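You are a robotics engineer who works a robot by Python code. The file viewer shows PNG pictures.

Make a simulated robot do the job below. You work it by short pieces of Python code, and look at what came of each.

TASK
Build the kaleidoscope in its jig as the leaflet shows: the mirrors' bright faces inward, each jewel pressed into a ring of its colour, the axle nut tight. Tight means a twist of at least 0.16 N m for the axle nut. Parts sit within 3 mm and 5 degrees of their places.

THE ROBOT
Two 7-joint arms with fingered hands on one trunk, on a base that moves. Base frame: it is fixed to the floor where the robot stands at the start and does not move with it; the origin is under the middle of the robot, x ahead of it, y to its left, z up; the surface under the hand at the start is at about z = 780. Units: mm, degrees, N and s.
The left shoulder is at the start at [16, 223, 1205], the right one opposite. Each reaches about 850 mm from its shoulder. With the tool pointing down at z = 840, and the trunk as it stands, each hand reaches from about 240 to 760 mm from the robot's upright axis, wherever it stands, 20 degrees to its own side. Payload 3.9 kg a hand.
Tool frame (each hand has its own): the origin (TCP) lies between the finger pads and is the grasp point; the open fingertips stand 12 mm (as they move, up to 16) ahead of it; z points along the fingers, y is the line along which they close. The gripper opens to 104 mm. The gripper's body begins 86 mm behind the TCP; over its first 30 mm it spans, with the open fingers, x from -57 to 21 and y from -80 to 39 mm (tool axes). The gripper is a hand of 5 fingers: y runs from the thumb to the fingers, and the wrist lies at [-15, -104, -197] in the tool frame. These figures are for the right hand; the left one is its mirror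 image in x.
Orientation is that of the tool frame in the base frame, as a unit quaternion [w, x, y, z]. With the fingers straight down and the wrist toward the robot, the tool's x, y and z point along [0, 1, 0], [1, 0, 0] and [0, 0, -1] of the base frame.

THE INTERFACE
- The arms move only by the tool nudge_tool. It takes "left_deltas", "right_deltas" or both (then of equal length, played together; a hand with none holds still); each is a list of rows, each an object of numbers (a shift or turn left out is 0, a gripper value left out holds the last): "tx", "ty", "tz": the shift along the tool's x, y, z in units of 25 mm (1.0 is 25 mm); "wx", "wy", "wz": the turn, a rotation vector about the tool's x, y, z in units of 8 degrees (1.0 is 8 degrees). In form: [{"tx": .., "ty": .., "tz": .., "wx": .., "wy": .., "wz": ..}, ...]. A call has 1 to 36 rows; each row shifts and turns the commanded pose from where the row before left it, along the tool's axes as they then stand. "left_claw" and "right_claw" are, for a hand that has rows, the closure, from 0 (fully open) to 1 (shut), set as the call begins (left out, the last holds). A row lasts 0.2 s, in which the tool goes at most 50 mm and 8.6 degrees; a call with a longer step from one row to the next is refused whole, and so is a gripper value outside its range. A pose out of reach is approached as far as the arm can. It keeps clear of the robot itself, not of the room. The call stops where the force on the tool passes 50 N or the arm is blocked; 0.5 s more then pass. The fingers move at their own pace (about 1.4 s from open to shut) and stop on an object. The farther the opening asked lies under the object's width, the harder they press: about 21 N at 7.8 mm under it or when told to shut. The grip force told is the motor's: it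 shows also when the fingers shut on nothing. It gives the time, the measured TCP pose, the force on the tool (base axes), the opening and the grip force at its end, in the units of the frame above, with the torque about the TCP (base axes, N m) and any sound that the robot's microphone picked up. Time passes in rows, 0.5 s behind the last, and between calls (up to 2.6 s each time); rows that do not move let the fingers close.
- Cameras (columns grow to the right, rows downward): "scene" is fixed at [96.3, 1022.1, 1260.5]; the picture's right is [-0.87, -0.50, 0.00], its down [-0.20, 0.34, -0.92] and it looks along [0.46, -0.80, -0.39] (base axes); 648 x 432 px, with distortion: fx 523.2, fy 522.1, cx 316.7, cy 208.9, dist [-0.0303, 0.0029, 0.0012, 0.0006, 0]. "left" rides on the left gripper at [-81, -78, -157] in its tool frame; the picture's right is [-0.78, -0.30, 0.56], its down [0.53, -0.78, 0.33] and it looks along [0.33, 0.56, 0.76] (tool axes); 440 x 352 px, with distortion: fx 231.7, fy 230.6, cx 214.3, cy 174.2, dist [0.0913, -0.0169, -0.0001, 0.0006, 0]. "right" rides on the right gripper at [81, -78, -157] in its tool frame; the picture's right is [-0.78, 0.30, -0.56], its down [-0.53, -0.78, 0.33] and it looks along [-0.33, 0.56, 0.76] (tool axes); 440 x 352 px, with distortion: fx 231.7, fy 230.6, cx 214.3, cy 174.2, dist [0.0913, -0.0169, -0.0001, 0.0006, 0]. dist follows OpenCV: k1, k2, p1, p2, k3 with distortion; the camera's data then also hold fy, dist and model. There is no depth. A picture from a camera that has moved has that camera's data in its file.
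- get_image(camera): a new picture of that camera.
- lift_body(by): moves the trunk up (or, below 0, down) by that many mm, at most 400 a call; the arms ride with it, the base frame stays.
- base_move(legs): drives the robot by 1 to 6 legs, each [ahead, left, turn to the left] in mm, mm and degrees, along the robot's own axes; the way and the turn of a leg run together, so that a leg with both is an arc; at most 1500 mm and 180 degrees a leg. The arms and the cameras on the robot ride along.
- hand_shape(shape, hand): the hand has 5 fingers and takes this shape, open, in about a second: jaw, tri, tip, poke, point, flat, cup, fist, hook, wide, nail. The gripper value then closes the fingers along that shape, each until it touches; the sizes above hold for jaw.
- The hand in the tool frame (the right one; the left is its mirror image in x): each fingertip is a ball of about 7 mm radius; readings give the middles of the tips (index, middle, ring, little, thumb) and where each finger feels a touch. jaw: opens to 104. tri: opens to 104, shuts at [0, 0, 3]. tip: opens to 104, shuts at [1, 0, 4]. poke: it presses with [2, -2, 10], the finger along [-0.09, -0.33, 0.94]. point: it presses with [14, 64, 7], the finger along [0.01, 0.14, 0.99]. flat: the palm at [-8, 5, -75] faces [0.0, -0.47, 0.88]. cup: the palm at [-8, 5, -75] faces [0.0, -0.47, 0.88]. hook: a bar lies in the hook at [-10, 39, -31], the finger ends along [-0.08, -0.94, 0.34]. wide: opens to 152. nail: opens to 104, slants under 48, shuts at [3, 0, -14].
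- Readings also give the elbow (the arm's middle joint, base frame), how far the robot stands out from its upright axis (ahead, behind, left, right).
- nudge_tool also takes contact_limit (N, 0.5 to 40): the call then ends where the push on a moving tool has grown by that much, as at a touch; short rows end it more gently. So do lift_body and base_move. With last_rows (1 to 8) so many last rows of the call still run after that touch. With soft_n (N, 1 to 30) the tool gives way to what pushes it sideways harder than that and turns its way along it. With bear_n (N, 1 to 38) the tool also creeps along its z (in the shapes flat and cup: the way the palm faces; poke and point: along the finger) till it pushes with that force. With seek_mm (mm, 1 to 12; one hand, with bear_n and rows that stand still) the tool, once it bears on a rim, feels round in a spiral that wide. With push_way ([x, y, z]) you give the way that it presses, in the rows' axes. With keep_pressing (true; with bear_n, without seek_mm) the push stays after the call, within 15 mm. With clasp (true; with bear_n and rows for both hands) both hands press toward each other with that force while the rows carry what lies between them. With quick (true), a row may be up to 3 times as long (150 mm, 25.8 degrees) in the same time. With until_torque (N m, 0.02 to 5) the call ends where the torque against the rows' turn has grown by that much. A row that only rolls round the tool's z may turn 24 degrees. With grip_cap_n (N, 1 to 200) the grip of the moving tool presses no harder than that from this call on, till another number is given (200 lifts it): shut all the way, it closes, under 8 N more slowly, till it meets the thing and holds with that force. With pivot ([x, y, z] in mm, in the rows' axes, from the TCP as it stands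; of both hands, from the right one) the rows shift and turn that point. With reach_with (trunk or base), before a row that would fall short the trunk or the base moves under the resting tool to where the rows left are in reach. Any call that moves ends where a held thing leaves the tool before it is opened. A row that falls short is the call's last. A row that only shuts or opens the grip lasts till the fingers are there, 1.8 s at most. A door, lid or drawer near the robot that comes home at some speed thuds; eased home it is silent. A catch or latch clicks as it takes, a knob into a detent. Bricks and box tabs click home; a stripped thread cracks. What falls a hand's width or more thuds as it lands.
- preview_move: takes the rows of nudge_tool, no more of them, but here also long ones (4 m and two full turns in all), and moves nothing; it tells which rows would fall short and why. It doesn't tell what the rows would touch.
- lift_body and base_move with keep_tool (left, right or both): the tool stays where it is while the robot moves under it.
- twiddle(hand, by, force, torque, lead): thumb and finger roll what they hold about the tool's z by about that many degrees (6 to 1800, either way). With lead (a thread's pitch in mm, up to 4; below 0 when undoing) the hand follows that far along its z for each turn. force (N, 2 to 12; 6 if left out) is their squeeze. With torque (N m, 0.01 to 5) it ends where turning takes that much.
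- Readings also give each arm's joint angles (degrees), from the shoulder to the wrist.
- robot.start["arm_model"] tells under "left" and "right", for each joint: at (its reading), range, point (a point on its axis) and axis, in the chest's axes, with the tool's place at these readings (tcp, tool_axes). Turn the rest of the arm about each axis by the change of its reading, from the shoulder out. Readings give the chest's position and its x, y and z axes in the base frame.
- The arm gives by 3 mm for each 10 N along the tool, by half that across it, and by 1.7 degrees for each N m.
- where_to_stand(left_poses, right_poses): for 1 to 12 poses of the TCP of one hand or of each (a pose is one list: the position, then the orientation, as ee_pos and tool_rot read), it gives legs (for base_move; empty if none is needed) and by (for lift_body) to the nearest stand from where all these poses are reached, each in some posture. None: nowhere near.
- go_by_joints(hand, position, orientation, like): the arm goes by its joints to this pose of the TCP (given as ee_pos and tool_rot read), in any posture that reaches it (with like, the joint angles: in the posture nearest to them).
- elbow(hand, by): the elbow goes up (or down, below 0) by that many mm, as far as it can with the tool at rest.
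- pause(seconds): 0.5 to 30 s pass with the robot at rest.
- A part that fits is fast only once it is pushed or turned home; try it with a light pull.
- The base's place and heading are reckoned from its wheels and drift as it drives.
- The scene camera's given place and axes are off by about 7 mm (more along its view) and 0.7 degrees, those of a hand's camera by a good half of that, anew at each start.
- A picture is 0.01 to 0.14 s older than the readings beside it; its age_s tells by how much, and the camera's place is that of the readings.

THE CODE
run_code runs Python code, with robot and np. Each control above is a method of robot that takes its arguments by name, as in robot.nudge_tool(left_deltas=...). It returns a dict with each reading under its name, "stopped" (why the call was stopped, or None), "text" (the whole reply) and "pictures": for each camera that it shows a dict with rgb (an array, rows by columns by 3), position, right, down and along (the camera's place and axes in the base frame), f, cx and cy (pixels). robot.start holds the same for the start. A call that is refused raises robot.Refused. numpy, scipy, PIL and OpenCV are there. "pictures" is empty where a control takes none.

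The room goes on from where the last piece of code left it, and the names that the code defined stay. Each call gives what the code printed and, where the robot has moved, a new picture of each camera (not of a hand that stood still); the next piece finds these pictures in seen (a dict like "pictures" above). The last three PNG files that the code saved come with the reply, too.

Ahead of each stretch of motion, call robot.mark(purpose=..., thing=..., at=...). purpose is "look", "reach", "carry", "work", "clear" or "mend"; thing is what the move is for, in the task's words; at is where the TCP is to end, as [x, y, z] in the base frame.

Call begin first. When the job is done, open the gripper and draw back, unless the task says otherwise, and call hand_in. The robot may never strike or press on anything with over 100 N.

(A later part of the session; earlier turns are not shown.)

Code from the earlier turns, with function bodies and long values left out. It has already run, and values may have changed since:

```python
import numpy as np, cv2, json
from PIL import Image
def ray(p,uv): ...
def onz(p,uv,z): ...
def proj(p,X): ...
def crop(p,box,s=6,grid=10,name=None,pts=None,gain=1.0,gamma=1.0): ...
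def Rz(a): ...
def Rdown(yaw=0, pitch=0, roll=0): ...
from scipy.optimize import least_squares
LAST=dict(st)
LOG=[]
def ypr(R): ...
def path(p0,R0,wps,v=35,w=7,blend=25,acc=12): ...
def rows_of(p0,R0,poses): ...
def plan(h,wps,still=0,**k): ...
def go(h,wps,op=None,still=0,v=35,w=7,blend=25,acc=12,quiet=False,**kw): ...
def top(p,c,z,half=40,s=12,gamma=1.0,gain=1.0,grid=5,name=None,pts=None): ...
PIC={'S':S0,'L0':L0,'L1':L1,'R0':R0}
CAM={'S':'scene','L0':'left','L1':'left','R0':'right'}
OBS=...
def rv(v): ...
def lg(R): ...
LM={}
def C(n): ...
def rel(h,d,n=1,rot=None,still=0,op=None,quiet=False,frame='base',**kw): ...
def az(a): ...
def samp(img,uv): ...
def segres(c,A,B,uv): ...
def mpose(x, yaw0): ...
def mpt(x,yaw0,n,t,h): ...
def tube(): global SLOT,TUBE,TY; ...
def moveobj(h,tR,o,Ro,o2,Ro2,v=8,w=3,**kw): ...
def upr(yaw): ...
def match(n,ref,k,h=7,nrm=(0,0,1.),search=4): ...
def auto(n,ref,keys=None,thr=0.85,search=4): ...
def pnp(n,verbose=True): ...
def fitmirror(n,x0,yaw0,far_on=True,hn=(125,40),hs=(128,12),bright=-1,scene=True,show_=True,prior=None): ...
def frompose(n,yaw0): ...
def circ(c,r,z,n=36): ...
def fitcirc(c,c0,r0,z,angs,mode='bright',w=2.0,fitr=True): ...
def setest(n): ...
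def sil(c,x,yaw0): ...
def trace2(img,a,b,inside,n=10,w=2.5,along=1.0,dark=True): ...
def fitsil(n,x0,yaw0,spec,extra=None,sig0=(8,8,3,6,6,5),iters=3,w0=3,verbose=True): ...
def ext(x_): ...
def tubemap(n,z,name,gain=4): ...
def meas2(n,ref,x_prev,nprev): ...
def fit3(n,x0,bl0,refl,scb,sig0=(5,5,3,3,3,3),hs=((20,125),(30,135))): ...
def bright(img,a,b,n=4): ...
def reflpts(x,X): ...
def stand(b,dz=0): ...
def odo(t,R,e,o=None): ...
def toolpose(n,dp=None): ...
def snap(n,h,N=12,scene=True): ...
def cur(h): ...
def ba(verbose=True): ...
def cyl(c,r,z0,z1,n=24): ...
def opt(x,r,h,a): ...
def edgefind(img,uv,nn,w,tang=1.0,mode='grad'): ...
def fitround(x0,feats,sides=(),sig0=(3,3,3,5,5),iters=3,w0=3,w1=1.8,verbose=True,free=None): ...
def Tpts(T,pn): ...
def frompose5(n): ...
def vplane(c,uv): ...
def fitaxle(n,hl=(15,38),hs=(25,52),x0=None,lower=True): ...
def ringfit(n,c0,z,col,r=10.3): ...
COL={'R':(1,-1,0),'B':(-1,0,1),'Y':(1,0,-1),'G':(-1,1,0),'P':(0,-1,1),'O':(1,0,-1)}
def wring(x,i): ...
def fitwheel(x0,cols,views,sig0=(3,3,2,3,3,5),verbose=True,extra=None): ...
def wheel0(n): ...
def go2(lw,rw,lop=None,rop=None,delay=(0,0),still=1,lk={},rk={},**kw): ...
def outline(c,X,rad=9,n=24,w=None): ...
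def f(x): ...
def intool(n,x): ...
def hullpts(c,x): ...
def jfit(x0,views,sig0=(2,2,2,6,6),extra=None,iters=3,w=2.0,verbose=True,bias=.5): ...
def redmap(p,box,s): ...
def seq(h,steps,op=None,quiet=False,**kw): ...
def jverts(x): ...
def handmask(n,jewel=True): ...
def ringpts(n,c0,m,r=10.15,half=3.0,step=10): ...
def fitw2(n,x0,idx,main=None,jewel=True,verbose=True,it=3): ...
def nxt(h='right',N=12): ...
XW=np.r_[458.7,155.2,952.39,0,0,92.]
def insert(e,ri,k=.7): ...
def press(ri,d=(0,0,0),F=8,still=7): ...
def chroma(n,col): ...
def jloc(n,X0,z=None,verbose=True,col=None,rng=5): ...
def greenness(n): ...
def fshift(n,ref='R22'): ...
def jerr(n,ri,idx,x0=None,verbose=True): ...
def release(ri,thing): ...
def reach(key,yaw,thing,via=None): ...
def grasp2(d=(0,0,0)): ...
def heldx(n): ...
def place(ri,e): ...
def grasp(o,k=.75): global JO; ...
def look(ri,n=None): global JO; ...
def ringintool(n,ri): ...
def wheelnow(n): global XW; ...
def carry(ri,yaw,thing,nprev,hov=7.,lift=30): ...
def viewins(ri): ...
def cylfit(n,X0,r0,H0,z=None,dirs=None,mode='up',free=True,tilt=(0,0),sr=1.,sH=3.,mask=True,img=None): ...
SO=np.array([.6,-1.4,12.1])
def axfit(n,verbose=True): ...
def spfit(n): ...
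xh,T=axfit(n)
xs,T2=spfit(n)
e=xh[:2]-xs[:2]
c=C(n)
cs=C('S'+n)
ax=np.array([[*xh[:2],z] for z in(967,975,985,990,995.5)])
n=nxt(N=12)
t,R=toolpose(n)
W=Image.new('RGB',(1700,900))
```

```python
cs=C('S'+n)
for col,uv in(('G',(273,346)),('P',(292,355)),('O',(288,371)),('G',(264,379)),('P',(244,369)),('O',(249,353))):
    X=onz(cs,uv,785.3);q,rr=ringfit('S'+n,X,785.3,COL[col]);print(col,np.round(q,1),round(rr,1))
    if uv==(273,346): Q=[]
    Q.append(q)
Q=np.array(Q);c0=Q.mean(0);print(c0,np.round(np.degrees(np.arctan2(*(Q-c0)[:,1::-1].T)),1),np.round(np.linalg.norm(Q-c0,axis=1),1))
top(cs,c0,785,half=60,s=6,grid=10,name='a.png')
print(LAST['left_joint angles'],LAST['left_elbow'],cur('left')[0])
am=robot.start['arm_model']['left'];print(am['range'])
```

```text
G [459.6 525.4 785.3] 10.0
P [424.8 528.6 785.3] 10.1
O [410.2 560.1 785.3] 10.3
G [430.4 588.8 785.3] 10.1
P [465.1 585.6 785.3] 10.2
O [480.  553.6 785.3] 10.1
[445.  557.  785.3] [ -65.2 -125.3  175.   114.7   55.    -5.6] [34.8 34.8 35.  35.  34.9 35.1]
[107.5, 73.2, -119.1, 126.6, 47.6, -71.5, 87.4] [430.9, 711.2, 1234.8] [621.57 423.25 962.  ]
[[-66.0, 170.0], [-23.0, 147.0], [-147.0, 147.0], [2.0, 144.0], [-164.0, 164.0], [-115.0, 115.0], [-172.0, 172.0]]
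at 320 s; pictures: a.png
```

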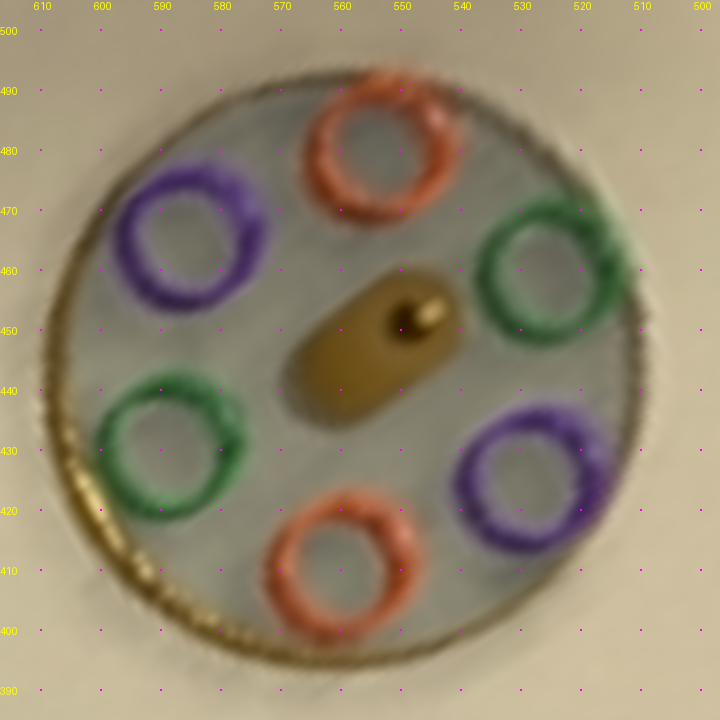

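```python
W2=np.array([445,557,780.])
for yp in(-5.2,-20,-35,-65.2):
    p,R=cur('left');Rp=Rdown(yp,-3);Ra=Rdown(yp-26.8,-3)
    ps=[(W2+[60,-40,90],Rp),(W2+[0,0,40],Rp),(W2+[0,0,15],Rp)]
    a=robot.preview_move(left_deltas=rows_of(p,R,path(p,R,ps)))['text'].split('\n')[0]
    ps2=ps+[(W2+[0,0,45],Rp),(np.array([470,400,930.]),Rdown(yp-12,-3)),(np.array([465,330,1000.]),Ra)]
    b=robot.preview_move(left_deltas=rows_of(p,R,ps2))['text'].split('\n')[0]
    print(yp,'|',a[:330],'|',b[:330])
print([ (n_,np.round(ypr(toolpose(n_)[1])),np.round(toolpose(n_)[0])) for n_ in PIC if n_.startswith('L') and n_[1:].isdigit() and int(n_[1:])>=33])
```

```text
-5.2 | every row is in reach | left hand would fall short: row 5, 6 (row 5: joint 4 at its end (1 is at the shoulder); short by 159.0 mm and 10.0 degrees; the last pose is in reach with the trunk moved by -200.0 mm; with reach_with the robot looks for a place from which the rows are in reach)
-20 | every row is in reach | left hand would fall short: row 5, 6 (row 5: joint 4 at its end (1 is at the shoulder); short by 128.0 mm and 8.0 degrees; the last pose is in reach with the trunk moved by -200.0 mm; with reach_with the robot looks for a place from which the rows are in reach)
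-35 | every row is in reach | left hand would fall short: row 5, 6 (row 5: joint 4 at its end (1 is at the shoulder); short by 80.0 mm and 5.0 degrees; the last pose is in reach with the trunk moved by 50.0 mm; with reach_with the robot looks for a place from which the rows are in reach)
-65.2 | every row is in reach | every row is in reach
[('L33', array([10.,  1.,  0.]), array([458., 189., 947.])), ('L34', array([10.,  0., -0.]), array([459., 188., 943.])), ('L35', array([40., -3.,  0.]), array([860., 527., 821.])), ('L36', array([40., -3., -0.]), array([862., 526., 800.])), ('L37', array([10., -3.,  0.]), array([ 457.,  155., 1022.])), ('L38', array([10., -3.,  0.]), array([ 457.,  153., 1001.])), ('L39', array([10., -3.,  0.]), array([456., 154., 962.])), ('L40', array([-62.,  -3.,  -0.]), array([749., 254., 810.])), ('L41', array([-62.,  -3.,  -0.]), array([748., 254., 795.])), ('L42', array([28., -3., -0.]), array([ 458.,  156., 1019.])), ('L43', array([25., -3.,  2.]), array([ 455.,  156., 1012.])), ('L44', array([25., -3.,  3.]), array([ 458.,  155., 1001.])), ('L45', array([25., -3.,  2.]), array([457., 155., 969.]))]
at 320 s; pictures: scene
```

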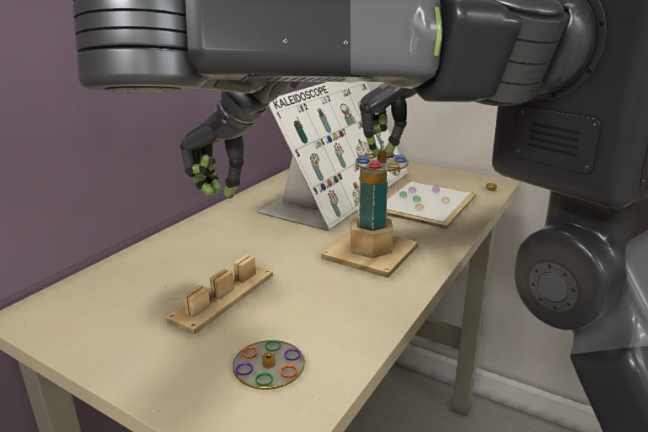

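```python
print({k:np.round(LM[k]) for k in LM if k[0]=='r'})
yp=-5.2;Rp=Rdown(yp,-3);Ra=Rdown(yp-26.8,-3);p,R=cur('left')
base=[(W2+[60,-40,90],Rp),(W2+[0,0,40],Rp),(W2+[0,0,15],Rp)]
cands={'A':[(W2+[0,-10,35],Rp),(np.array([470,400,840.]),Rdown(-25,-3)),(np.array([480,290,900.]),Ra),(np.array([480,262,1010.]),Ra),(np.array([462,200,1035.]),Ra)],
'B':[(W2+[0,-10,35],Rp),(np.array([475,420,850.]),Ra),(np.array([530,330,920.]),Ra),(np.array([520,250,1030.]),Ra),(np.array([470,190,1035.]),Ra)],
'C':[(W2+[10,-20,60],Rp),(np.array([540,430,880.]),Ra),(np.array([560,300,980.]),Ra),(np.array([520,220,1035.]),Ra),(np.array([480,180,1035.]),Ra)]}
for k,w_ in cands.items():
    ps=base+w_;out=[]
    q=[(p,R)]+ps;dense=[]
    for (a,A),(b,B) in zip(q[:-1],q[1:]):
        m=1 if len(dense)<3 else 4
        for i in range(1,m+1): dense.append((a+(b-a)*i/m,rv(lg(B@A.T)*i/m)@A))
    print(k,robot.preview_move(left_deltas=rows_of(p,R,dense))['text'].split('\n')[0][:400])
```

```text
{'r1': array([634., 547., 790.]), 'r2': array([589., 549., 790.]), 'r3': array([582., 363., 790.]), 'r4': array([628., 362., 790.])}
A every row is in reach
B every row is in reach
C every row is in reach
at 320 s; pictures: scene
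```

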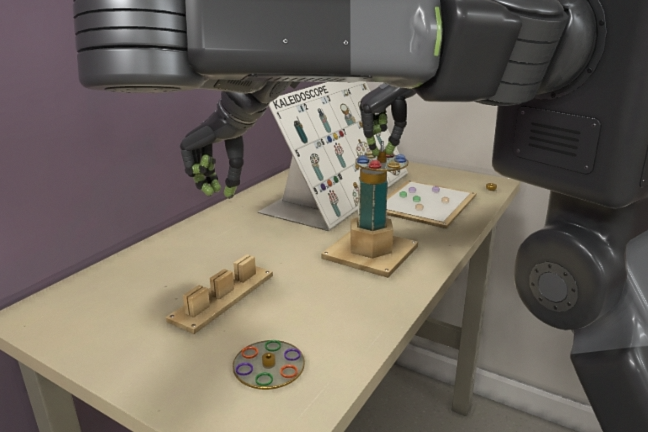

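```python
p,R=cur('right');Ro=Rdown(55);to=np.r_[LM['O2'][:2],822.]
rw=[(np.r_[p[:2],1026.],R),(np.array([455,95,1028.]),Rdown(38)),(to+[0,0,50],Ro),(to,Ro)]
lw=[(W2+[60,-40,90],Rp),(W2+[0,0,45],Rp),(W2+[0,0,32],Rp)]
a=plan('left',lw,v=25,acc=8);b=[{}]*2+plan('right',rw,v=35,blend=25,acc=9);m_n=max(len(a),len(b));a+=[{}]*(m_n-len(a));b+=[{}]*(m_n-len(b))
tx=robot.preview_move(left_deltas=a,right_deltas=b)['text'];print(len(a),tx[:200])
if tx.startswith('every'):
    robot.mark(purpose='reach',thing='second wheel',at=[445,557,795])
    r=go2(lw,rw,rop=28,delay=(0,2),lk=dict(v=25,acc=8),rk=dict(v=35,blend=25,acc=9))
    nr=nxt();n=nxt('left',N=16);print(nr,n,toolpose(n)[0],r['left_fingertips'])
    crop(PIC[n],(150,140,330,320),5,name='a.png')
```

```text
16 every row is in reach
left fingertips at the last pose, as now bent (base frame): [[464.0, 539.0, 810.0], [467.0, 556.0, 810.0], [441.0, 575.0, 868.0], [441.0, 586.0, 875.0], [432.0, 551.0, 809.0]]
ri
t 325.0 stop None | left p [445.96 555.09 814.5 ] ypr [-5.2 -3.2  0.1] F [-0.1, -0.5, 0.5] M [-0.02, 0.03, -0.02] open 20.0 gf 0.1
    left joints allow a turn about the tool's z of: [300.0, -80.0]
    right joints allow a turn about the tool's z of: [10.0, -140.0]
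t 325.0 stop None | right p [443.23 -38.36 822.3 ] ypr [55.1  0.  -0.4] F [0.0, 0.7, 0.0] M [0.04, 0.0, 0.01] open 28.3 gf 0.1
    left joints allow a turn about the tool's z of: [300.0, -80.0]
    right joints allow a turn about the tool's z of: [10.0, -140.0]
R82 LL83 [445.73 554.81 813.64] [[-8.9, 16.0, 3.5], [8.9, 17.4, 4.3], [24.9, -6.7, -55.2], [36.1, -7.5, -62.2], [0.2, -17.2, 3.1]]
at 325 s; pictures: scene, right, left, a.png
```

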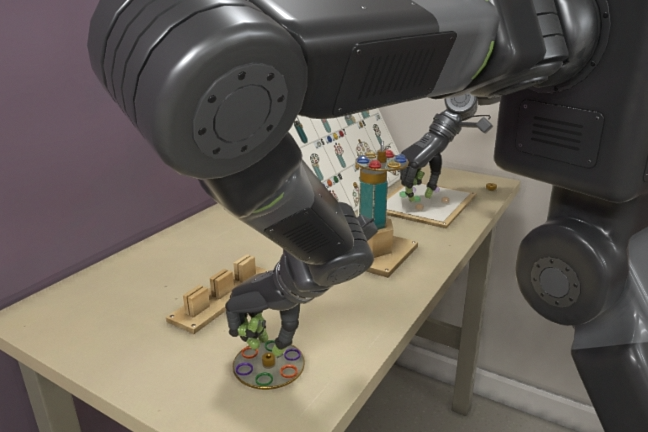

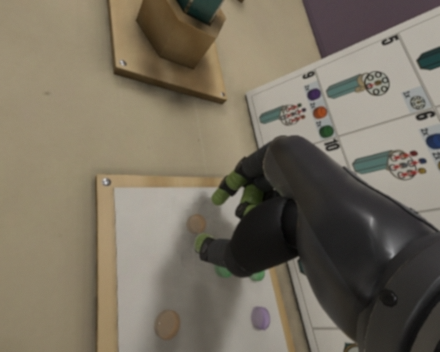

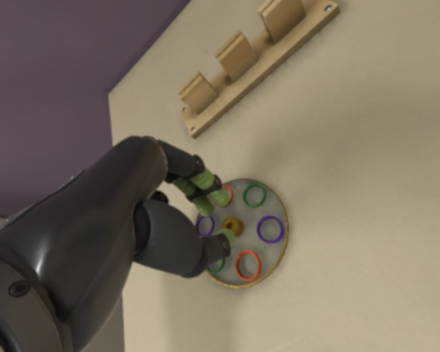

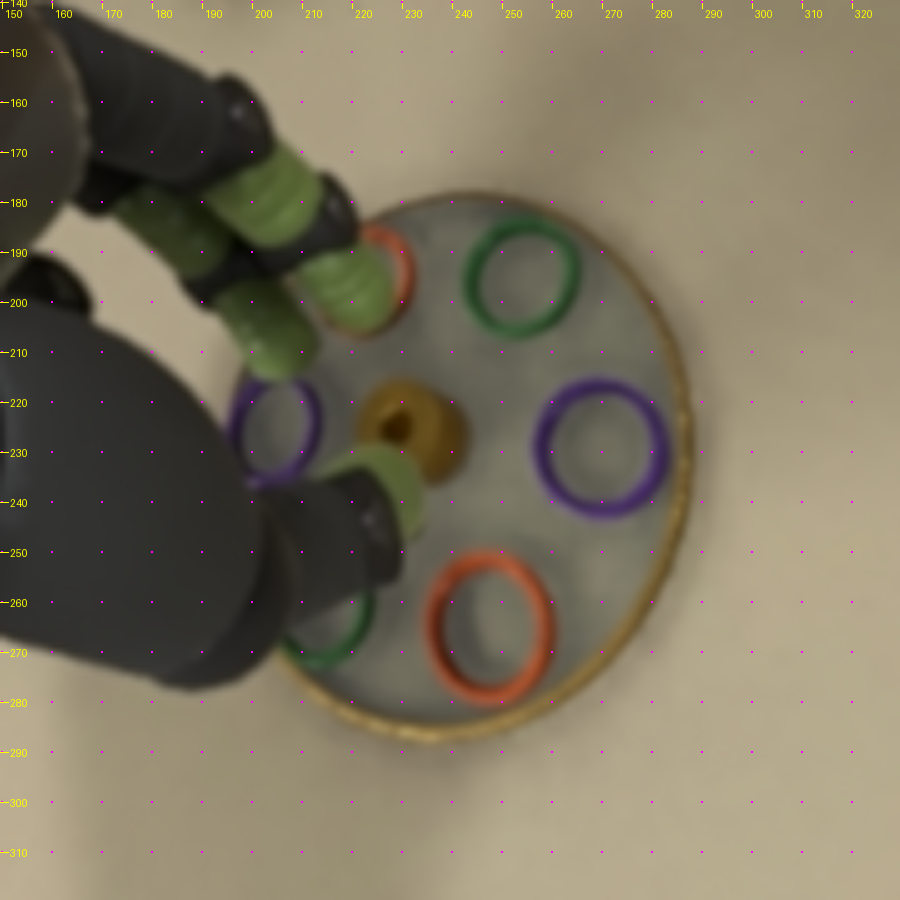

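```python
COLS2='GOP'
X2,ob=fitwheel([445,557,780,0,0,114.8],COLS2,{n:[1,2,3]},sig0=(4,4,.1,.1,.1,3));print('in tool',intool(n,X2))
X2s,ob=fitwheel([445,557,780,0,0,114.8],COLS2,{n:[1,2,3],'S'+n:[0,1,2,5]},sig0=(4,4,2,.1,.1,3));print('in tool',intool(n,X2s))
xh,T=fitround(np.r_[X2[:3],0,0],[(n,'r','h',range(-40,61,14),'up',.3),(n,'r',3.3,range(190,290,14),'up',.3)],sig0=(2,2,.05,.1,.1),free={'r':(8.5,.5),'h':(14.5,1.5)});print('hub in tool',intool(n,xh)[0])
for l in LOG:
    if 128<l.get('t',0)<150 and 'left_opening' in l: print(l['t'],l['left_ee_pos'],l['left_opening'],l['left_gripper_force'],l.get('left_touch'),l['left_wrist_force'],(l.get('stopped') or '')[:30])
```

```text
wheel [444.99 555.87 779.99   0.01   0.01 114.74] sd [0.15 0.13 0.1  0.1  0.1  0.24] 
 res [-0.   0.1  0.   0.  -0.  -0.2]
in tool (array([ 0.94, -2.69, 33.56]), array([ 0.  ,  0.06, -1.  ]))
wheel [445.43 556.18 779.07   0.     0.01 114.69] sd [0.12 0.11 0.17 0.1  0.1  0.18] 
 res [-0.  -0.1 -0.1  0.  -0.  -0.1  0.1 -0.   0.   0.1  0.1  0.1  0.1 -0. ]
in tool (array([ 1.29, -2.33, 34.5 ]), array([ 0.  ,  0.06, -1.  ]))
fit [443.81 554.93 779.99   0.     0.  ] {'r': 8.6, 'h': 14.92} sd [0.22 0.34 0.05 0.1  0.1  0.31 0.89]
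  res px ['-0.01±0.10', '0.00±0.08']
hub in tool [-0.1  -3.78 33.49]
131.9 [749.8, 245.6, 809.6] 21.9 0.0 None [0.2, -0.2, 0.6] 
133.8 [750.5, 246.0, 796.8] 18.5 0.2 [None, None, None, None, [-4.7, -20.1, 10.7]] [-0.2, 0.1, 1.2] stopped in row 5 (left hand): 
134.7 [750.0, 245.1, 794.8] 12.0 8.9 [[-5.0, 8.0, 2.7], [5.2, 9.3, 2.9], None, None, [-1.1, -6.7, 3.4]] [0.0, -1.4, -1.0] 
139.9 [459.4, 148.9, 1019.8] 10.1 11.6 [[-6.0, 6.5, 2.9], [6.1, 8.2, 4.4], None, None, [0.0, -6.9, 3.1]] [0.0, -0.1, -0.8] 
141.9 [454.7, 149.4, 1011.8] 10.2 12.3 [[-5.9, 7.2, 3.5], [5.8, 8.9, 3.7], None, None, [-0.2, -6.9, 3.4]] [-0.2, 0.2, 1.1] stopped in row 7 (left hand): 
144.0 [457.2, 148.5, 1000.8] 10.2 12.0 [[-6.2, 7.0, 3.0], [5.3, 8.5, 3.4], None, None, [0.0, -7.2, 3.2]] [-0.3, -0.1, -1.2] 
146.7 [455.3, 148.5, 969.8] 10.6 11.7 [[-6.0, 6.9, 2.9], [5.8, 7.9, 3.1], None, None, [0.0, -6.8, 3.1]] [-1.2, -1.0, 0.8] stopped in row 10 (left hand):
148.1 [457.7, 147.8, 969.3] 10.7 11.9 [[-6.2, 7.5, 3.2], [6.1, 8.3, 3.3], None, None, [-2.5, -10.5, 6.2]] [-2.4, -0.8, 14.9] 
148.8 [458.1, 148.6, 969.4] 10.5 11.9 [[-6.2, 7.1, 3.8], [5.7, 8.1, 2.9], None, None, [0.1, -7.7, 2.6]] [-0.5, -0.7, 0.2]
at 325 s; pictures: none, as the robot has not moved
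```

```python
r=seq('left',[([-1.7,.3,-7],2),([0,0,-5],1)])
n=nxt('left',N=10)
X2,ob=fitwheel(X2,COLS2,{n:[1,2,3]},sig0=(4,4,.1,.1,.1,3),verbose=False);t,R=toolpose(n)
hub=X2[:2]+[-.4,-.4];e=hub-(t+R@np.array([0,1.,3]))[:2];print('tcp',t,'err',e)
if np.linalg.norm(e)<2.2:
    r=seq('left',[([e[0]*.6,e[1]*.6,-2],1),([0,0,794-t[2]+2-1.5],4)],contact_limit=1.5)
    n=nxt('left',N=10);X2,ob=fitwheel(X2,COLS2,{n:[1,2,3]},sig0=(4,4,.1,.1,.1,3),verbose=False);print(toolpose(n)[0],intool(n,X2)[0])
crop(PIC[n],(180,170,280,270),9,name='a.png')
```

```text
t 326.0 stop None | left p [443.45 555.87 801.1 ] ypr [-5.2 -3.2  0.1] F [-0.7, 0.7, -0.1] M [-0.02, 0.01, -0.01] open 20.0 gf 0.1
    left joints allow a turn about the tool's z of: [300.0, -80.0]
tcp [442.94 556.05 801.46] err [-0.03 -0.01]
t 327.4 stop stopped in row 5 (left hand): the force on the tool changed by as much as was asked; the commanded pose now lies on the row's line, as far along as the tool got | left p [443.36 555.77 795.8 ] ypr [-5.2 -3.2  0.1] F [0.0, 0.3, -0.2] M [0.03, 0.02, 0.01] open 20.5 gf 0.0
    left joints allow a turn about the tool's z of: [300.0, -80.0]
    stopped in row 5 (left hand): the force on the tool changed by as much as was asked; the commanded pose now lies on the row's line, as far along as the tool got
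[443.08 555.81 796.01] [ 0.83  0.08 16.05]
at 327 s; pictures: scene, left, a.png
```

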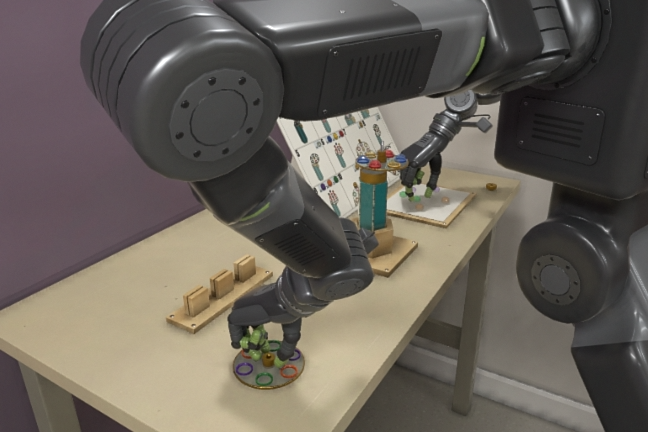

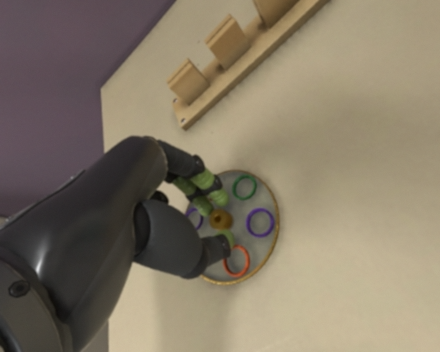

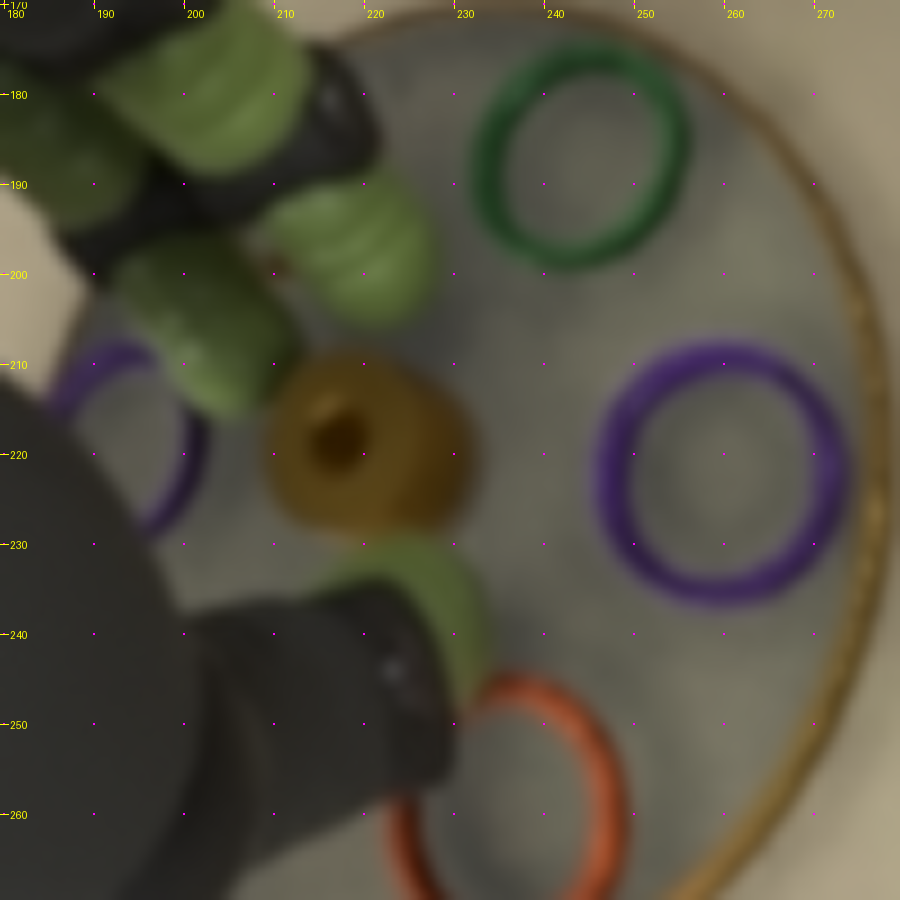

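```python
r=rel('left',[0,0,-.9],n=1,still=4,op=0,grip_cap_n=12)
n0=nxt('left',N=8);X2a,ob=fitwheel(X2,COLS2,{n0:[1,2,3]},sig0=(4,4,.1,.1,.1,3),verbose=False);print(intool(n0,X2a)[0])
tc=r.get('left_touch')
if tc and all(tc[i] is not None and tc[i][2]<5.5 for i in(0,1,4)):
    robot.mark(purpose='carry',thing='second wheel',at=[458,155,994])
    r=rel('left',[0,0,14],n=2)
    n=nxt('left',N=16)
    X2b,ob=fitwheel(X2a+[0,0,13.5,0,0,0],COLS2,{n:[1,2,3],'S'+n:[0,1,5]},sig0=(3,3,2,3,3,3));print(intool(n,X2b))
crop(PIC[n],(170,160,300,300),7,name='a.png')
```

```text
t 329.2 stop None | left p [442.96 555.46 795.4 ] ypr [-5.2 -3.2  0.1] F [0.3, 0.1, 1.3] M [0.02, 0.0, 0.02] open 10.0 gf 11.7
    left_touch: [[-6.2, 8.1, 3.8], [5.8, 9.2, 3.8], -, -, [0.3, -7.5, 3.2]]
    left joints allow a turn about the tool's z of: [300.0, -80.0]
[ 1.14 -0.2  15.71]
t 330.1 stop None | left p [442.16 554.96 809.  ] ypr [-5.2 -3.2  0.1] F [0.6, 0.1, -0.8] M [0.03, 0.0, 0.01] open 10.4 gf 11.3
    left_touch: [[-5.9, 6.5, 3.1], [6.4, 10.1, 4.3], -, -, [0.3, -6.7, 2.6]]
    left joints allow a turn about the tool's z of: [300.0, -80.0]
wheel [443.26 555.76 792.61  -1.22  -0.09 112.52] sd [0.17 0.23 0.21 0.61 0.38 0.32] 
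 res [-0.2 -0.2  0.   0.  -0.   0.   0.2  0.   0.2  0.1 -0.1 -0. ]
(array([ 1.11,  0.18, 16.35]), array([ 0.02,  0.05, -1.  ]))
at 330 s; pictures: scene, left, a.png
```

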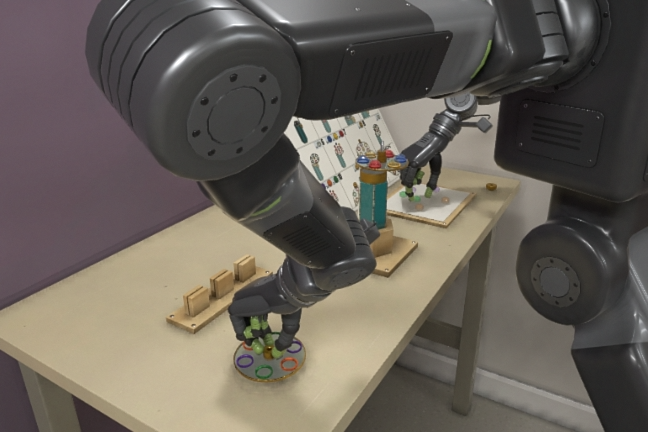

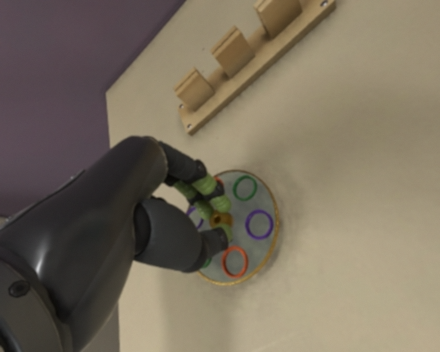

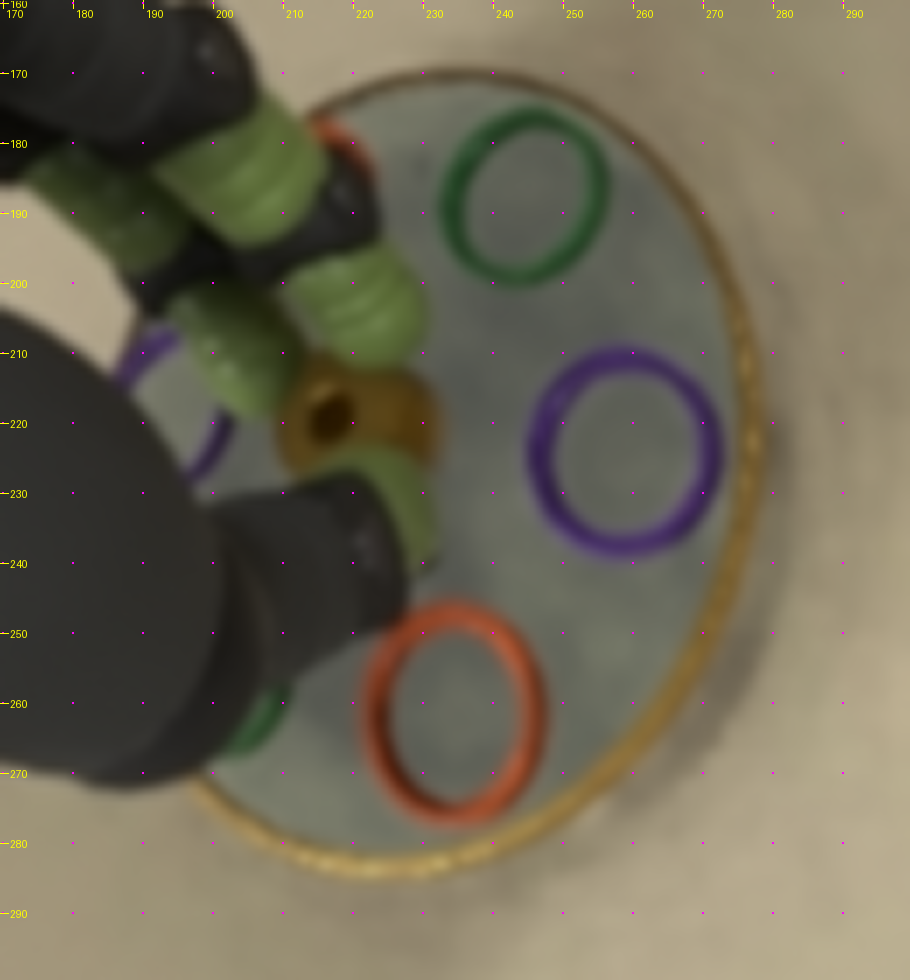

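```python
c=C(n);t,R=toolpose(n);d=R.T@ray(c,np.array([[216.7,219.3]]))[0];o_=R.T@(c['position']-t)
for z in(1,2,3): print(z,o_+d*(z-o_[2])/d[2])
WO=np.array([.8,.3,16.3]);Ra=Rdown(-29.7,-3,1.0);print(Ra.T@[0,0,1])
tgt=np.array([457.8,155.2,1004.5])-Ra@WO;print(tgt)
p,R=cur('left')
wps=[(p+[0,-8,22],R),(np.array([478,420,860.]),Ra),(np.array([525,330,925.]),Ra),(np.array([505,255,1035.]),Ra),(tgt+[0,0,16],Ra),(tgt,Ra)]
rows=plan('left',wps,v=32,blend=30,acc=7,still=1);tx=robot.preview_move(left_deltas=rows)['text'];print(len(rows),tx[:300])
print(np.round([q for q,_ in path(p,R,wps,v=32,blend=30,acc=7)]).astype(int).tolist())
```

```text
1 [ 0.37 -0.55  1.  ]
2 [ 0.89 -0.07  2.  ]
3 [1.41 0.41 3.  ]
[ 0.02  0.05 -1.  ]
[ 456.26  154.83 1020.75]
22 every row is in reach
left fingertips at the last pose, as now bent (base frame): [[462.0, 136.0, 1018.0], [474.0, 151.0, 1017.0], [463.0, 174.0, 1085.0], [467.0, 185.0, 1091.0], [448.0, 155.0, 1017.0]]
[[442, 553, 815], [443, 545, 825], [447, 529, 833], [454, 505, 841], [462, 476, 847], [471, 446, 854], [480, 419, 864], [491, 394, 878], [503, 371, 895], [515, 348, 912], [521, 327, 932], [519, 309, 956], [515, 291, 982], [510, 274, 1007], [503, 254, 1027], [493, 230, 1035], [479, 202, 1036], [467, 178, 1036], [460, 162, 1033], [456, 155, 1028], [456, 155, 1021]]
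at 330 s; pictures: scene
```

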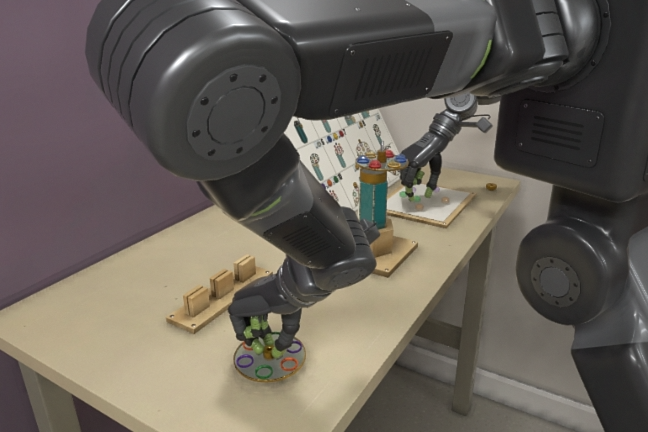

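```python
r=go('left',wps,v=32,blend=30,acc=7,still=1)
n=nxt('left',N=20);t,R=toolpose(n);print(n,t,t+R@WO)
crop(PIC[n],(170,160,300,300),7,name='a.png');crop(PIC['S'+n],(345,110,420,180),14,name='b.png')
```

```text
t 335.7 stop None | left p [ 457.01  155.57 1019.2 ] ypr [-29.8  -3.    0.8] F [0.6, 0.0, -1.2] M [0.03, -0.02, -0.01] open 10.3 gf 11.9
    left_touch: [[-6.5, 6.7, 3.0], [5.9, 9.9, 4.0], -, -, [1.5, -7.0, 3.7]]
    left joints allow a turn about the tool's z of: [250.0, -80.0]
LL88 [ 457.18  155.94 1019.84] [ 458.69  156.28 1003.59]
at 336 s; pictures: scene, left, a.png, b.png
```

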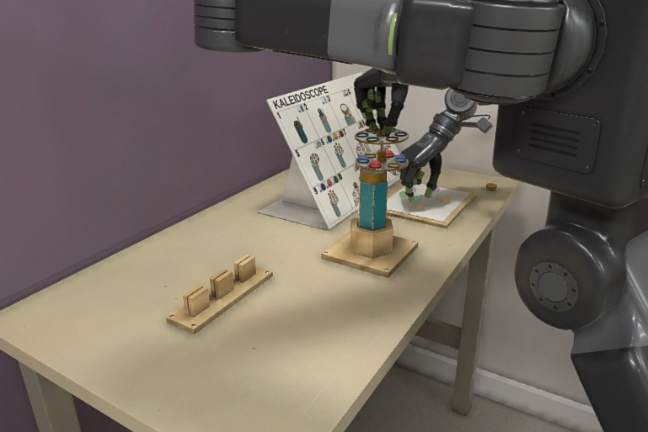

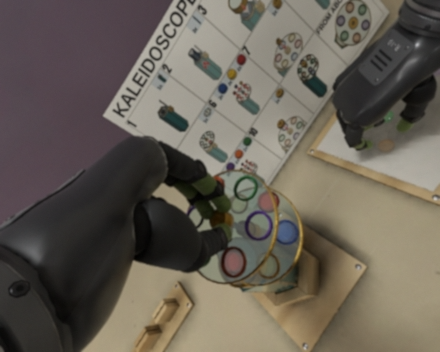

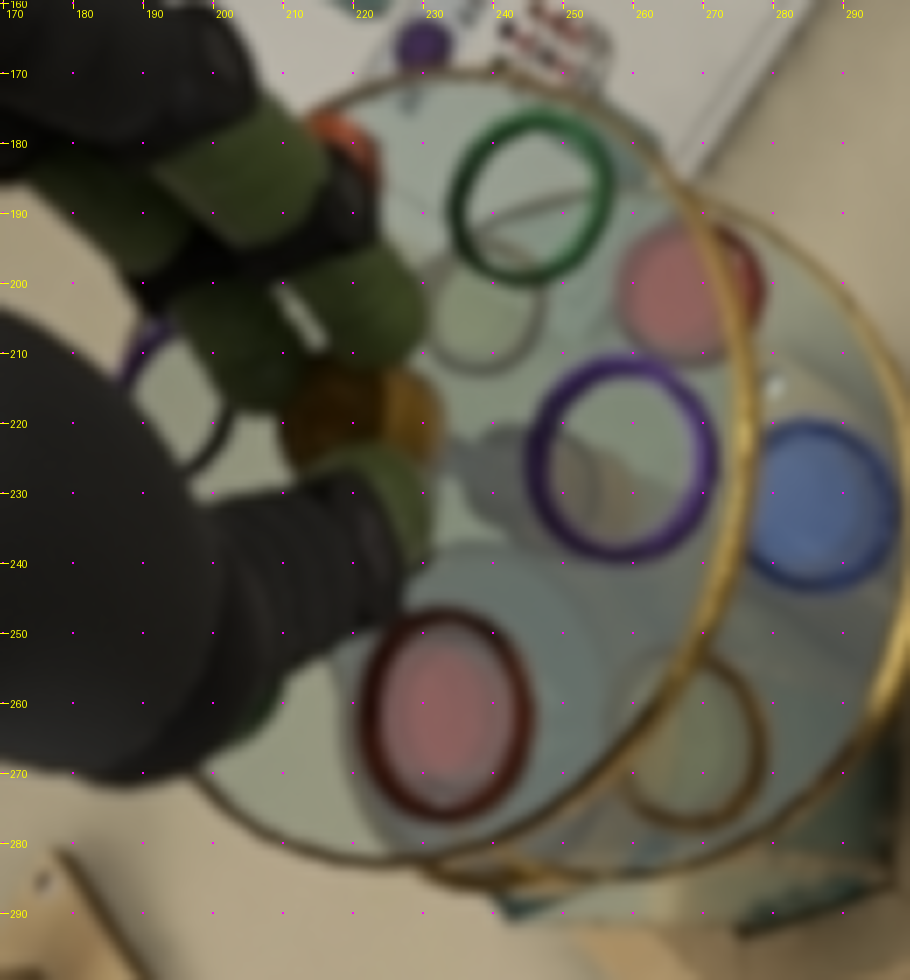

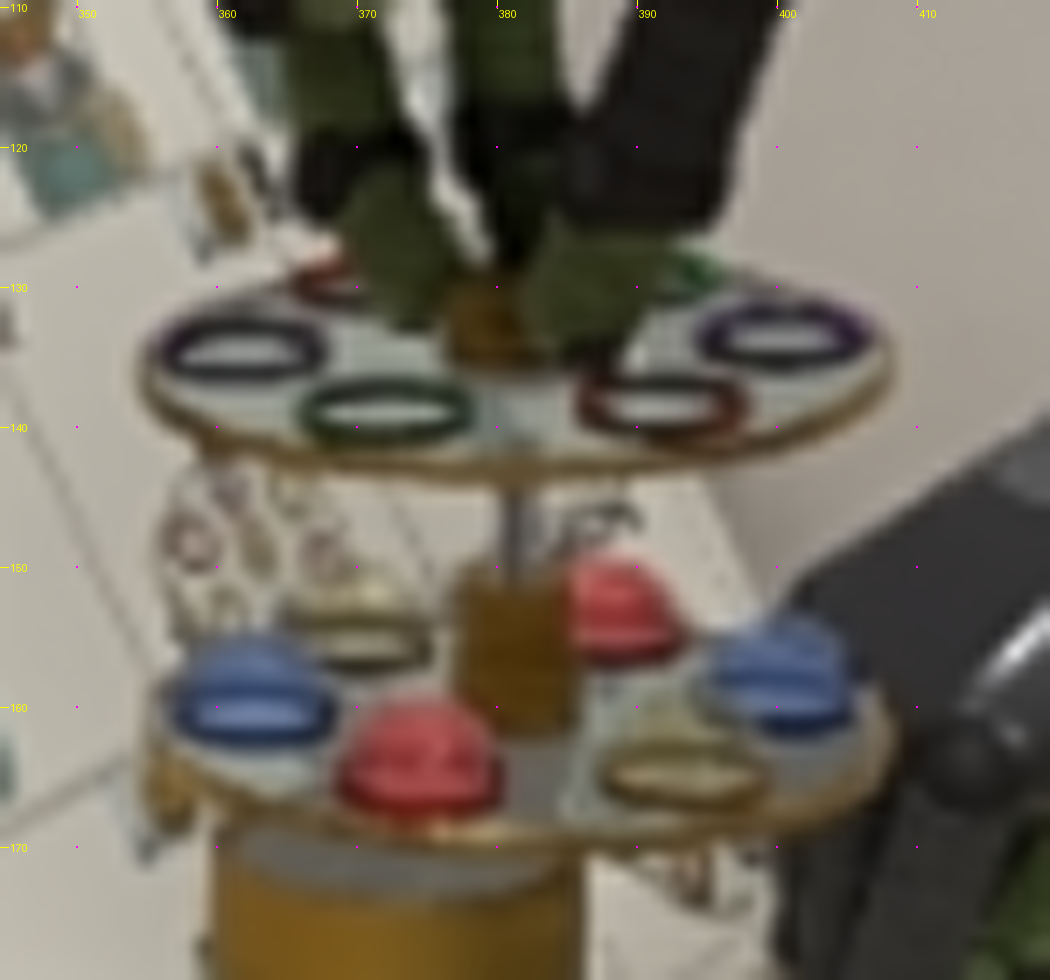

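```python
def ringc(n,X,Rw=np.eye(3),r=10.2,w=None,an=None,mask=None):
    c=C(n);an=np.arange(0,360,12) if an is None else an;w=w or (2.6 if CAM[n]!='scene' else 1.4);sh=np.zeros(2)
    P3=lambda rr:X+(rr*np.array([az(a) for a in an]))@Rw.T
    uv=proj(c,P3(r));u0=proj(c,X);tg=np.roll(uv,-1,0)-np.roll(uv,1,0);nn=np.c_[-tg[:,1],tg[:,0]];nn/=np.linalg.norm(nn,axis=1,keepdims=True);nn*=np.sign(((uv-u0)*nn).sum(1))[:,None]
    for it in range(3):
        ok=np.ones(len(an),bool)
        if mask is not None: ij=np.round(uv+sh).astype(int);ok=mask[ij[:,1],ij[:,0]]==0
        pts=np.array([edgefind(c['f32'],u+sh,d,w,tang=.5,mode='dark') for u,d in zip(uv[ok],nn[ok])]);dd=((pts-uv[ok])*nn[ok]).sum(1)
        s=least_squares(lambda x:np.r_[(nn[ok]@x[:2]+x[2]-dd)/.2,x[2]/.3],np.r_[sh,0],loss='cauchy');sh=s.x[:2]
    return u0+sh,.2*np.median(np.abs(s.fun[:-1]))
def fitw3(x0,views,sig0=(3,3,2,3,3,5),verbose=True):
    x=np.array(x0,float)
    for it in range(2):
        ob=[(C(n),i,*ringc(n,wring(x,i),rv([x[3],x[4],0]))) for n,idx in views.items() for i in idx]
        f=lambda y:np.concatenate([(proj(c,wring(y,i))-uv)/(.12+q) for c,i,uv,q in ob]+[(y-x0)/np.array(sig0)])
        s=least_squares(f,x,loss='soft_l1');x=s.x
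    if verbose: print('wheel',np.round(x,2),'sd',np.round(np.sqrt(np.diag(np.linalg.inv(s.jac.T@s.jac))),2),'\n  res',[np.round(proj(c,wring(x,i))-uv,1).tolist() for c,i,uv,q in ob])
    return x,ob
def both(n,xa,xb,v1=(1,2,4),v2=(1,2,3)):
    auto(n,'L42',['j4','BL','j3','j2'],thr=.8)
    if len(OBS[n])>1: pnp(n)
    xa,oa=fitw3(xa,{n:v1,'S'+n:[1,2,5,4]},sig0=(3,3,1,1,1,4));xb,ob=fitw3(xb,{n:v2,'S'+n:[0,1,2,5]})
    # offsets square to each camera's line of sight, free of the heights
    out=[]
    for pn,ia,ib in((n,v1,v2),('S'+n,[1,2,5,4],[0,1,2,5])):
        c=C(pn);d=xa[:3]-c['position'];q=np.array([-d[1],d[0],0]);q/=np.linalg.norm(q)
        ya,_=fitw3(xa,{pn:ia},sig0=(3,3,.05,.05,.05,.3),verbose=False);yb,_=fitw3(xb,{pn:ib},sig0=(3,3,.05,.05,.05,.3),verbose=False)
        out.append((q[:2],(ya[:3]-yb[:3])@q))
    e=np.linalg.solve(np.array([o[0] for o in out]),[o[1] for o in out]);print('joint',np.round(xa[:2]-xb[:2],2),'sidewise',np.round(e,2))
    return xa,xb,e
t,R=toolpose(n)
xa,xb,e=both(n,XW.copy(),np.r_[t+R@WO,0,0,88.])
print(intool(n,xb))
```

```text
LL88 {'j4': 0.74, 'BL': 0.34, 'j3': 0.0, 'j2': 0.35}
wheel [457.67 155.5  952.38   0.21  -0.34  92.81] sd [0.22 0.23 0.24 0.61 0.39 0.36] 
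  res [[-0.1, -0.0], [-0.3, -0.1], [-0.0, 0.1], [0.1, 0.0], [-0.4, 0.1], [0.4, 0.0], [0.4, -0.0]]
wheel [ 459.13  156.27 1002.25   -1.3     1.19   85.71] sd [0.23 0.19 0.26 0.57 0.5  0.37] 
  res [[-0.0, -0.0], [-0.1, -0.0], [-0.0, 0.0], [0.3, -0.0], [-0.4, 0.0], [0.0, 0.2], [0.8, -0.0]]
joint [-1.46 -0.77] sidewise [-2.15 -0.98]
(array([ 0.99,  0.62, 17.66]), array([ 0.05,  0.06, -1.  ]))
at 336 s; pictures: none, as the robot has not moved
```

```python
t,R=toolpose(n)
o1=xb[:3];Ro=rv([xb[3]*.8,xb[4]*.8,0])@Rz(xb[5]);o2=np.r_[xb[:2]+np.array([-1.45,-.8])*.9,998.7];Ro2=Rz(88)
r=moveobj('left',(t,R),o1,Ro,o2,Ro2,v=2,w=1.5)
n=nxt('left',N=20);t,R=toolpose(n)
xa,xb,e=both(n,xa,np.r_[o2,0,0,88.]);print(t,intool(n,xb))
crop(PIC['S'+n],(345,115,420,175),16,name='b.png')
```

```text
t 336.6 stop None | left p [ 456.02  153.36 1016.1 ] ypr [-27.6  -3.2   2.1] F [0.3, -0.6, -0.3] M [0.02, -0.02, -0.02] open 10.5 gf 12.5
    left_touch: [[-5.9, 7.0, 2.6], [5.1, 10.0, 4.6], -, -, [0.9, -5.7, 2.7]]
    left joints allow a turn about the tool's z of: [250.0, -80.0]
LL89 {'j4': 0.77, 'BL': 0.3, 'j3': 0.56, 'j2': 0.59}
wheel [457.78 154.91 952.08   0.47  -0.47  93.08] sd [0.24 0.26 0.25 0.64 0.4  0.42] 
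  res [[-0.1, 0.0], [-0.5, -0.3], [-0.3, -0.0], [-0.1, 0.0], [0.3, 0.3], [0.5, 0.1], [0.4, 0.0]]
wheel [457.52 154.41 998.92   0.06   0.24  88.08] sd [0.22 0.22 0.28 0.61 0.53 0.4 ] 
  res [[0.0, -0.0], [0.0, -0.1], [-0.1, 0.1], [-0.2, -0.0], [-0.2, -0.0], [0.2, 0.1], [1.0, 0.0]]
joint [0.25 0.49] sidewise [-1.35 -0.09]
[ 455.41  153.66 1016.26] (array([ 0.98,  0.56, 17.45]), array([ 0.04,  0.06, -1.  ]))
at 337 s; pictures: scene, left, b.png
```

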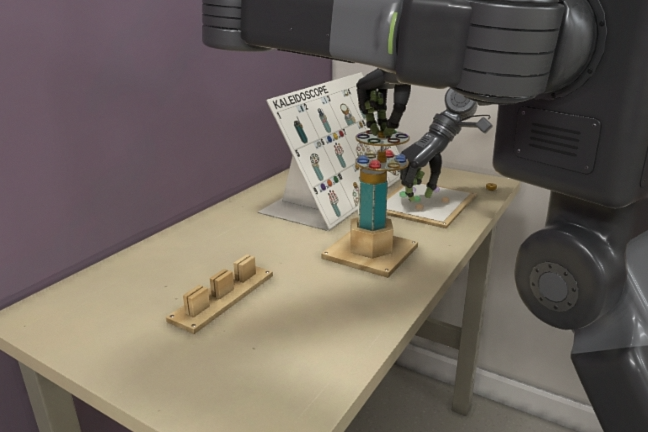

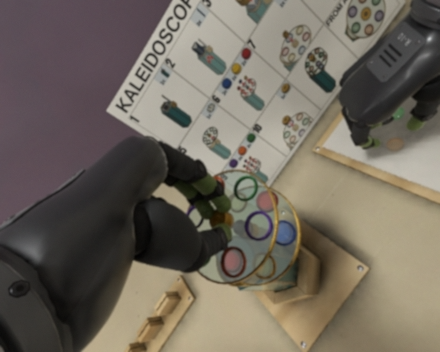

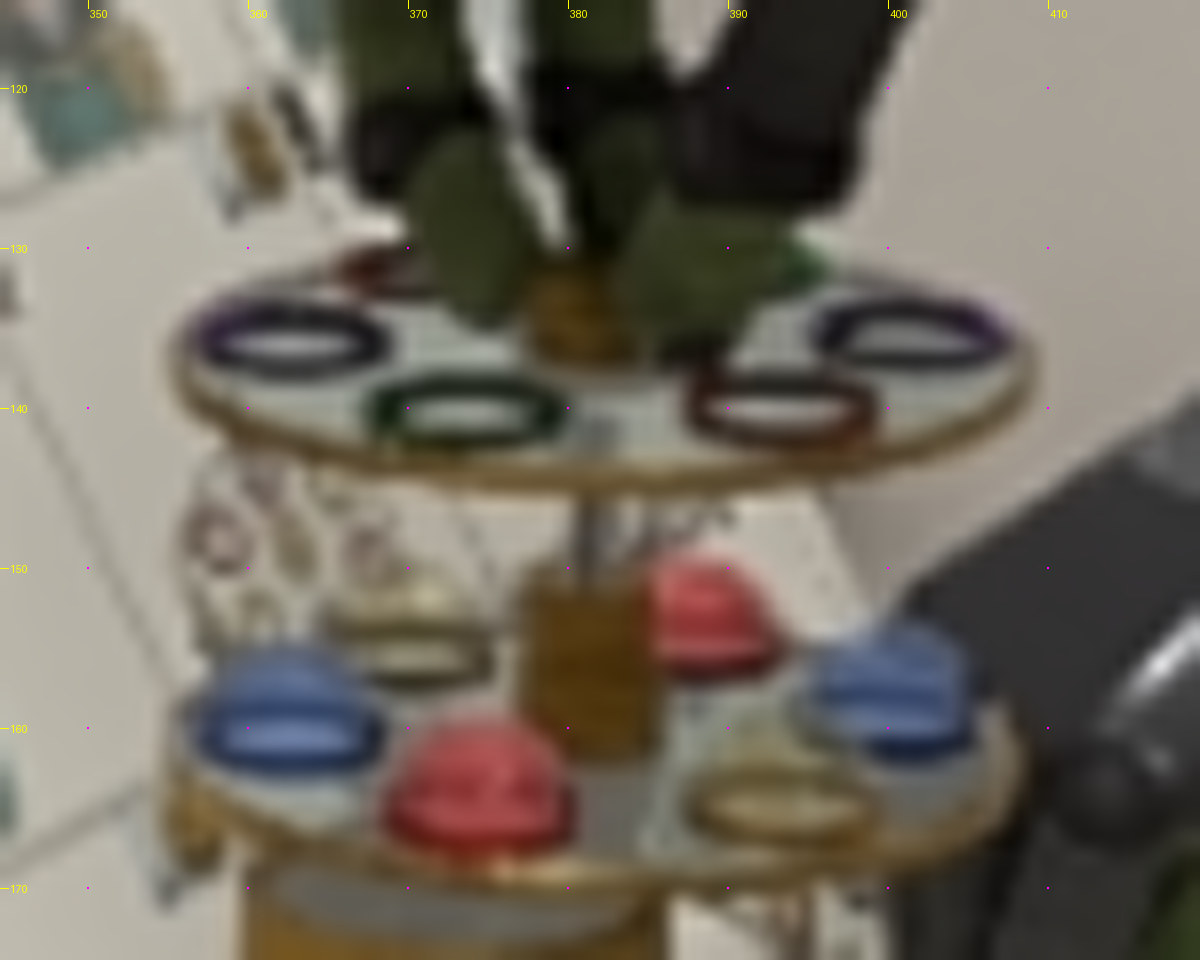

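```python
r=seq('left',[([.15,.35,-1.2],1),([0,0,-10],6)],contact_limit=1.5)
n=nxt('left',N=10);t,R=toolpose(n);print(t,t+R@[1,.6,17.5])
crop(PIC['S'+n],(345,115,420,175),16,name='b.png')
```

```text
t 338.3 stop None | left p [ 455.22  153.65 1005.5 ] ypr [-27.6  -3.2   2.1] F [0.7, 0.2, -0.2] M [0.02, 0.0, 0.03] open 11.7 gf 12.4
    left_touch: [[-6.2, 7.4, 2.7], [5.4, 9.7, 3.2], -, -, [1.5, -5.9, 2.9]]
    left joints allow a turn about the tool's z of: [250.0, -80.0]
[ 455.36  153.78 1005.94] [457.51 154.52 988.55]
at 338 s; pictures: scene, left, b.png
```

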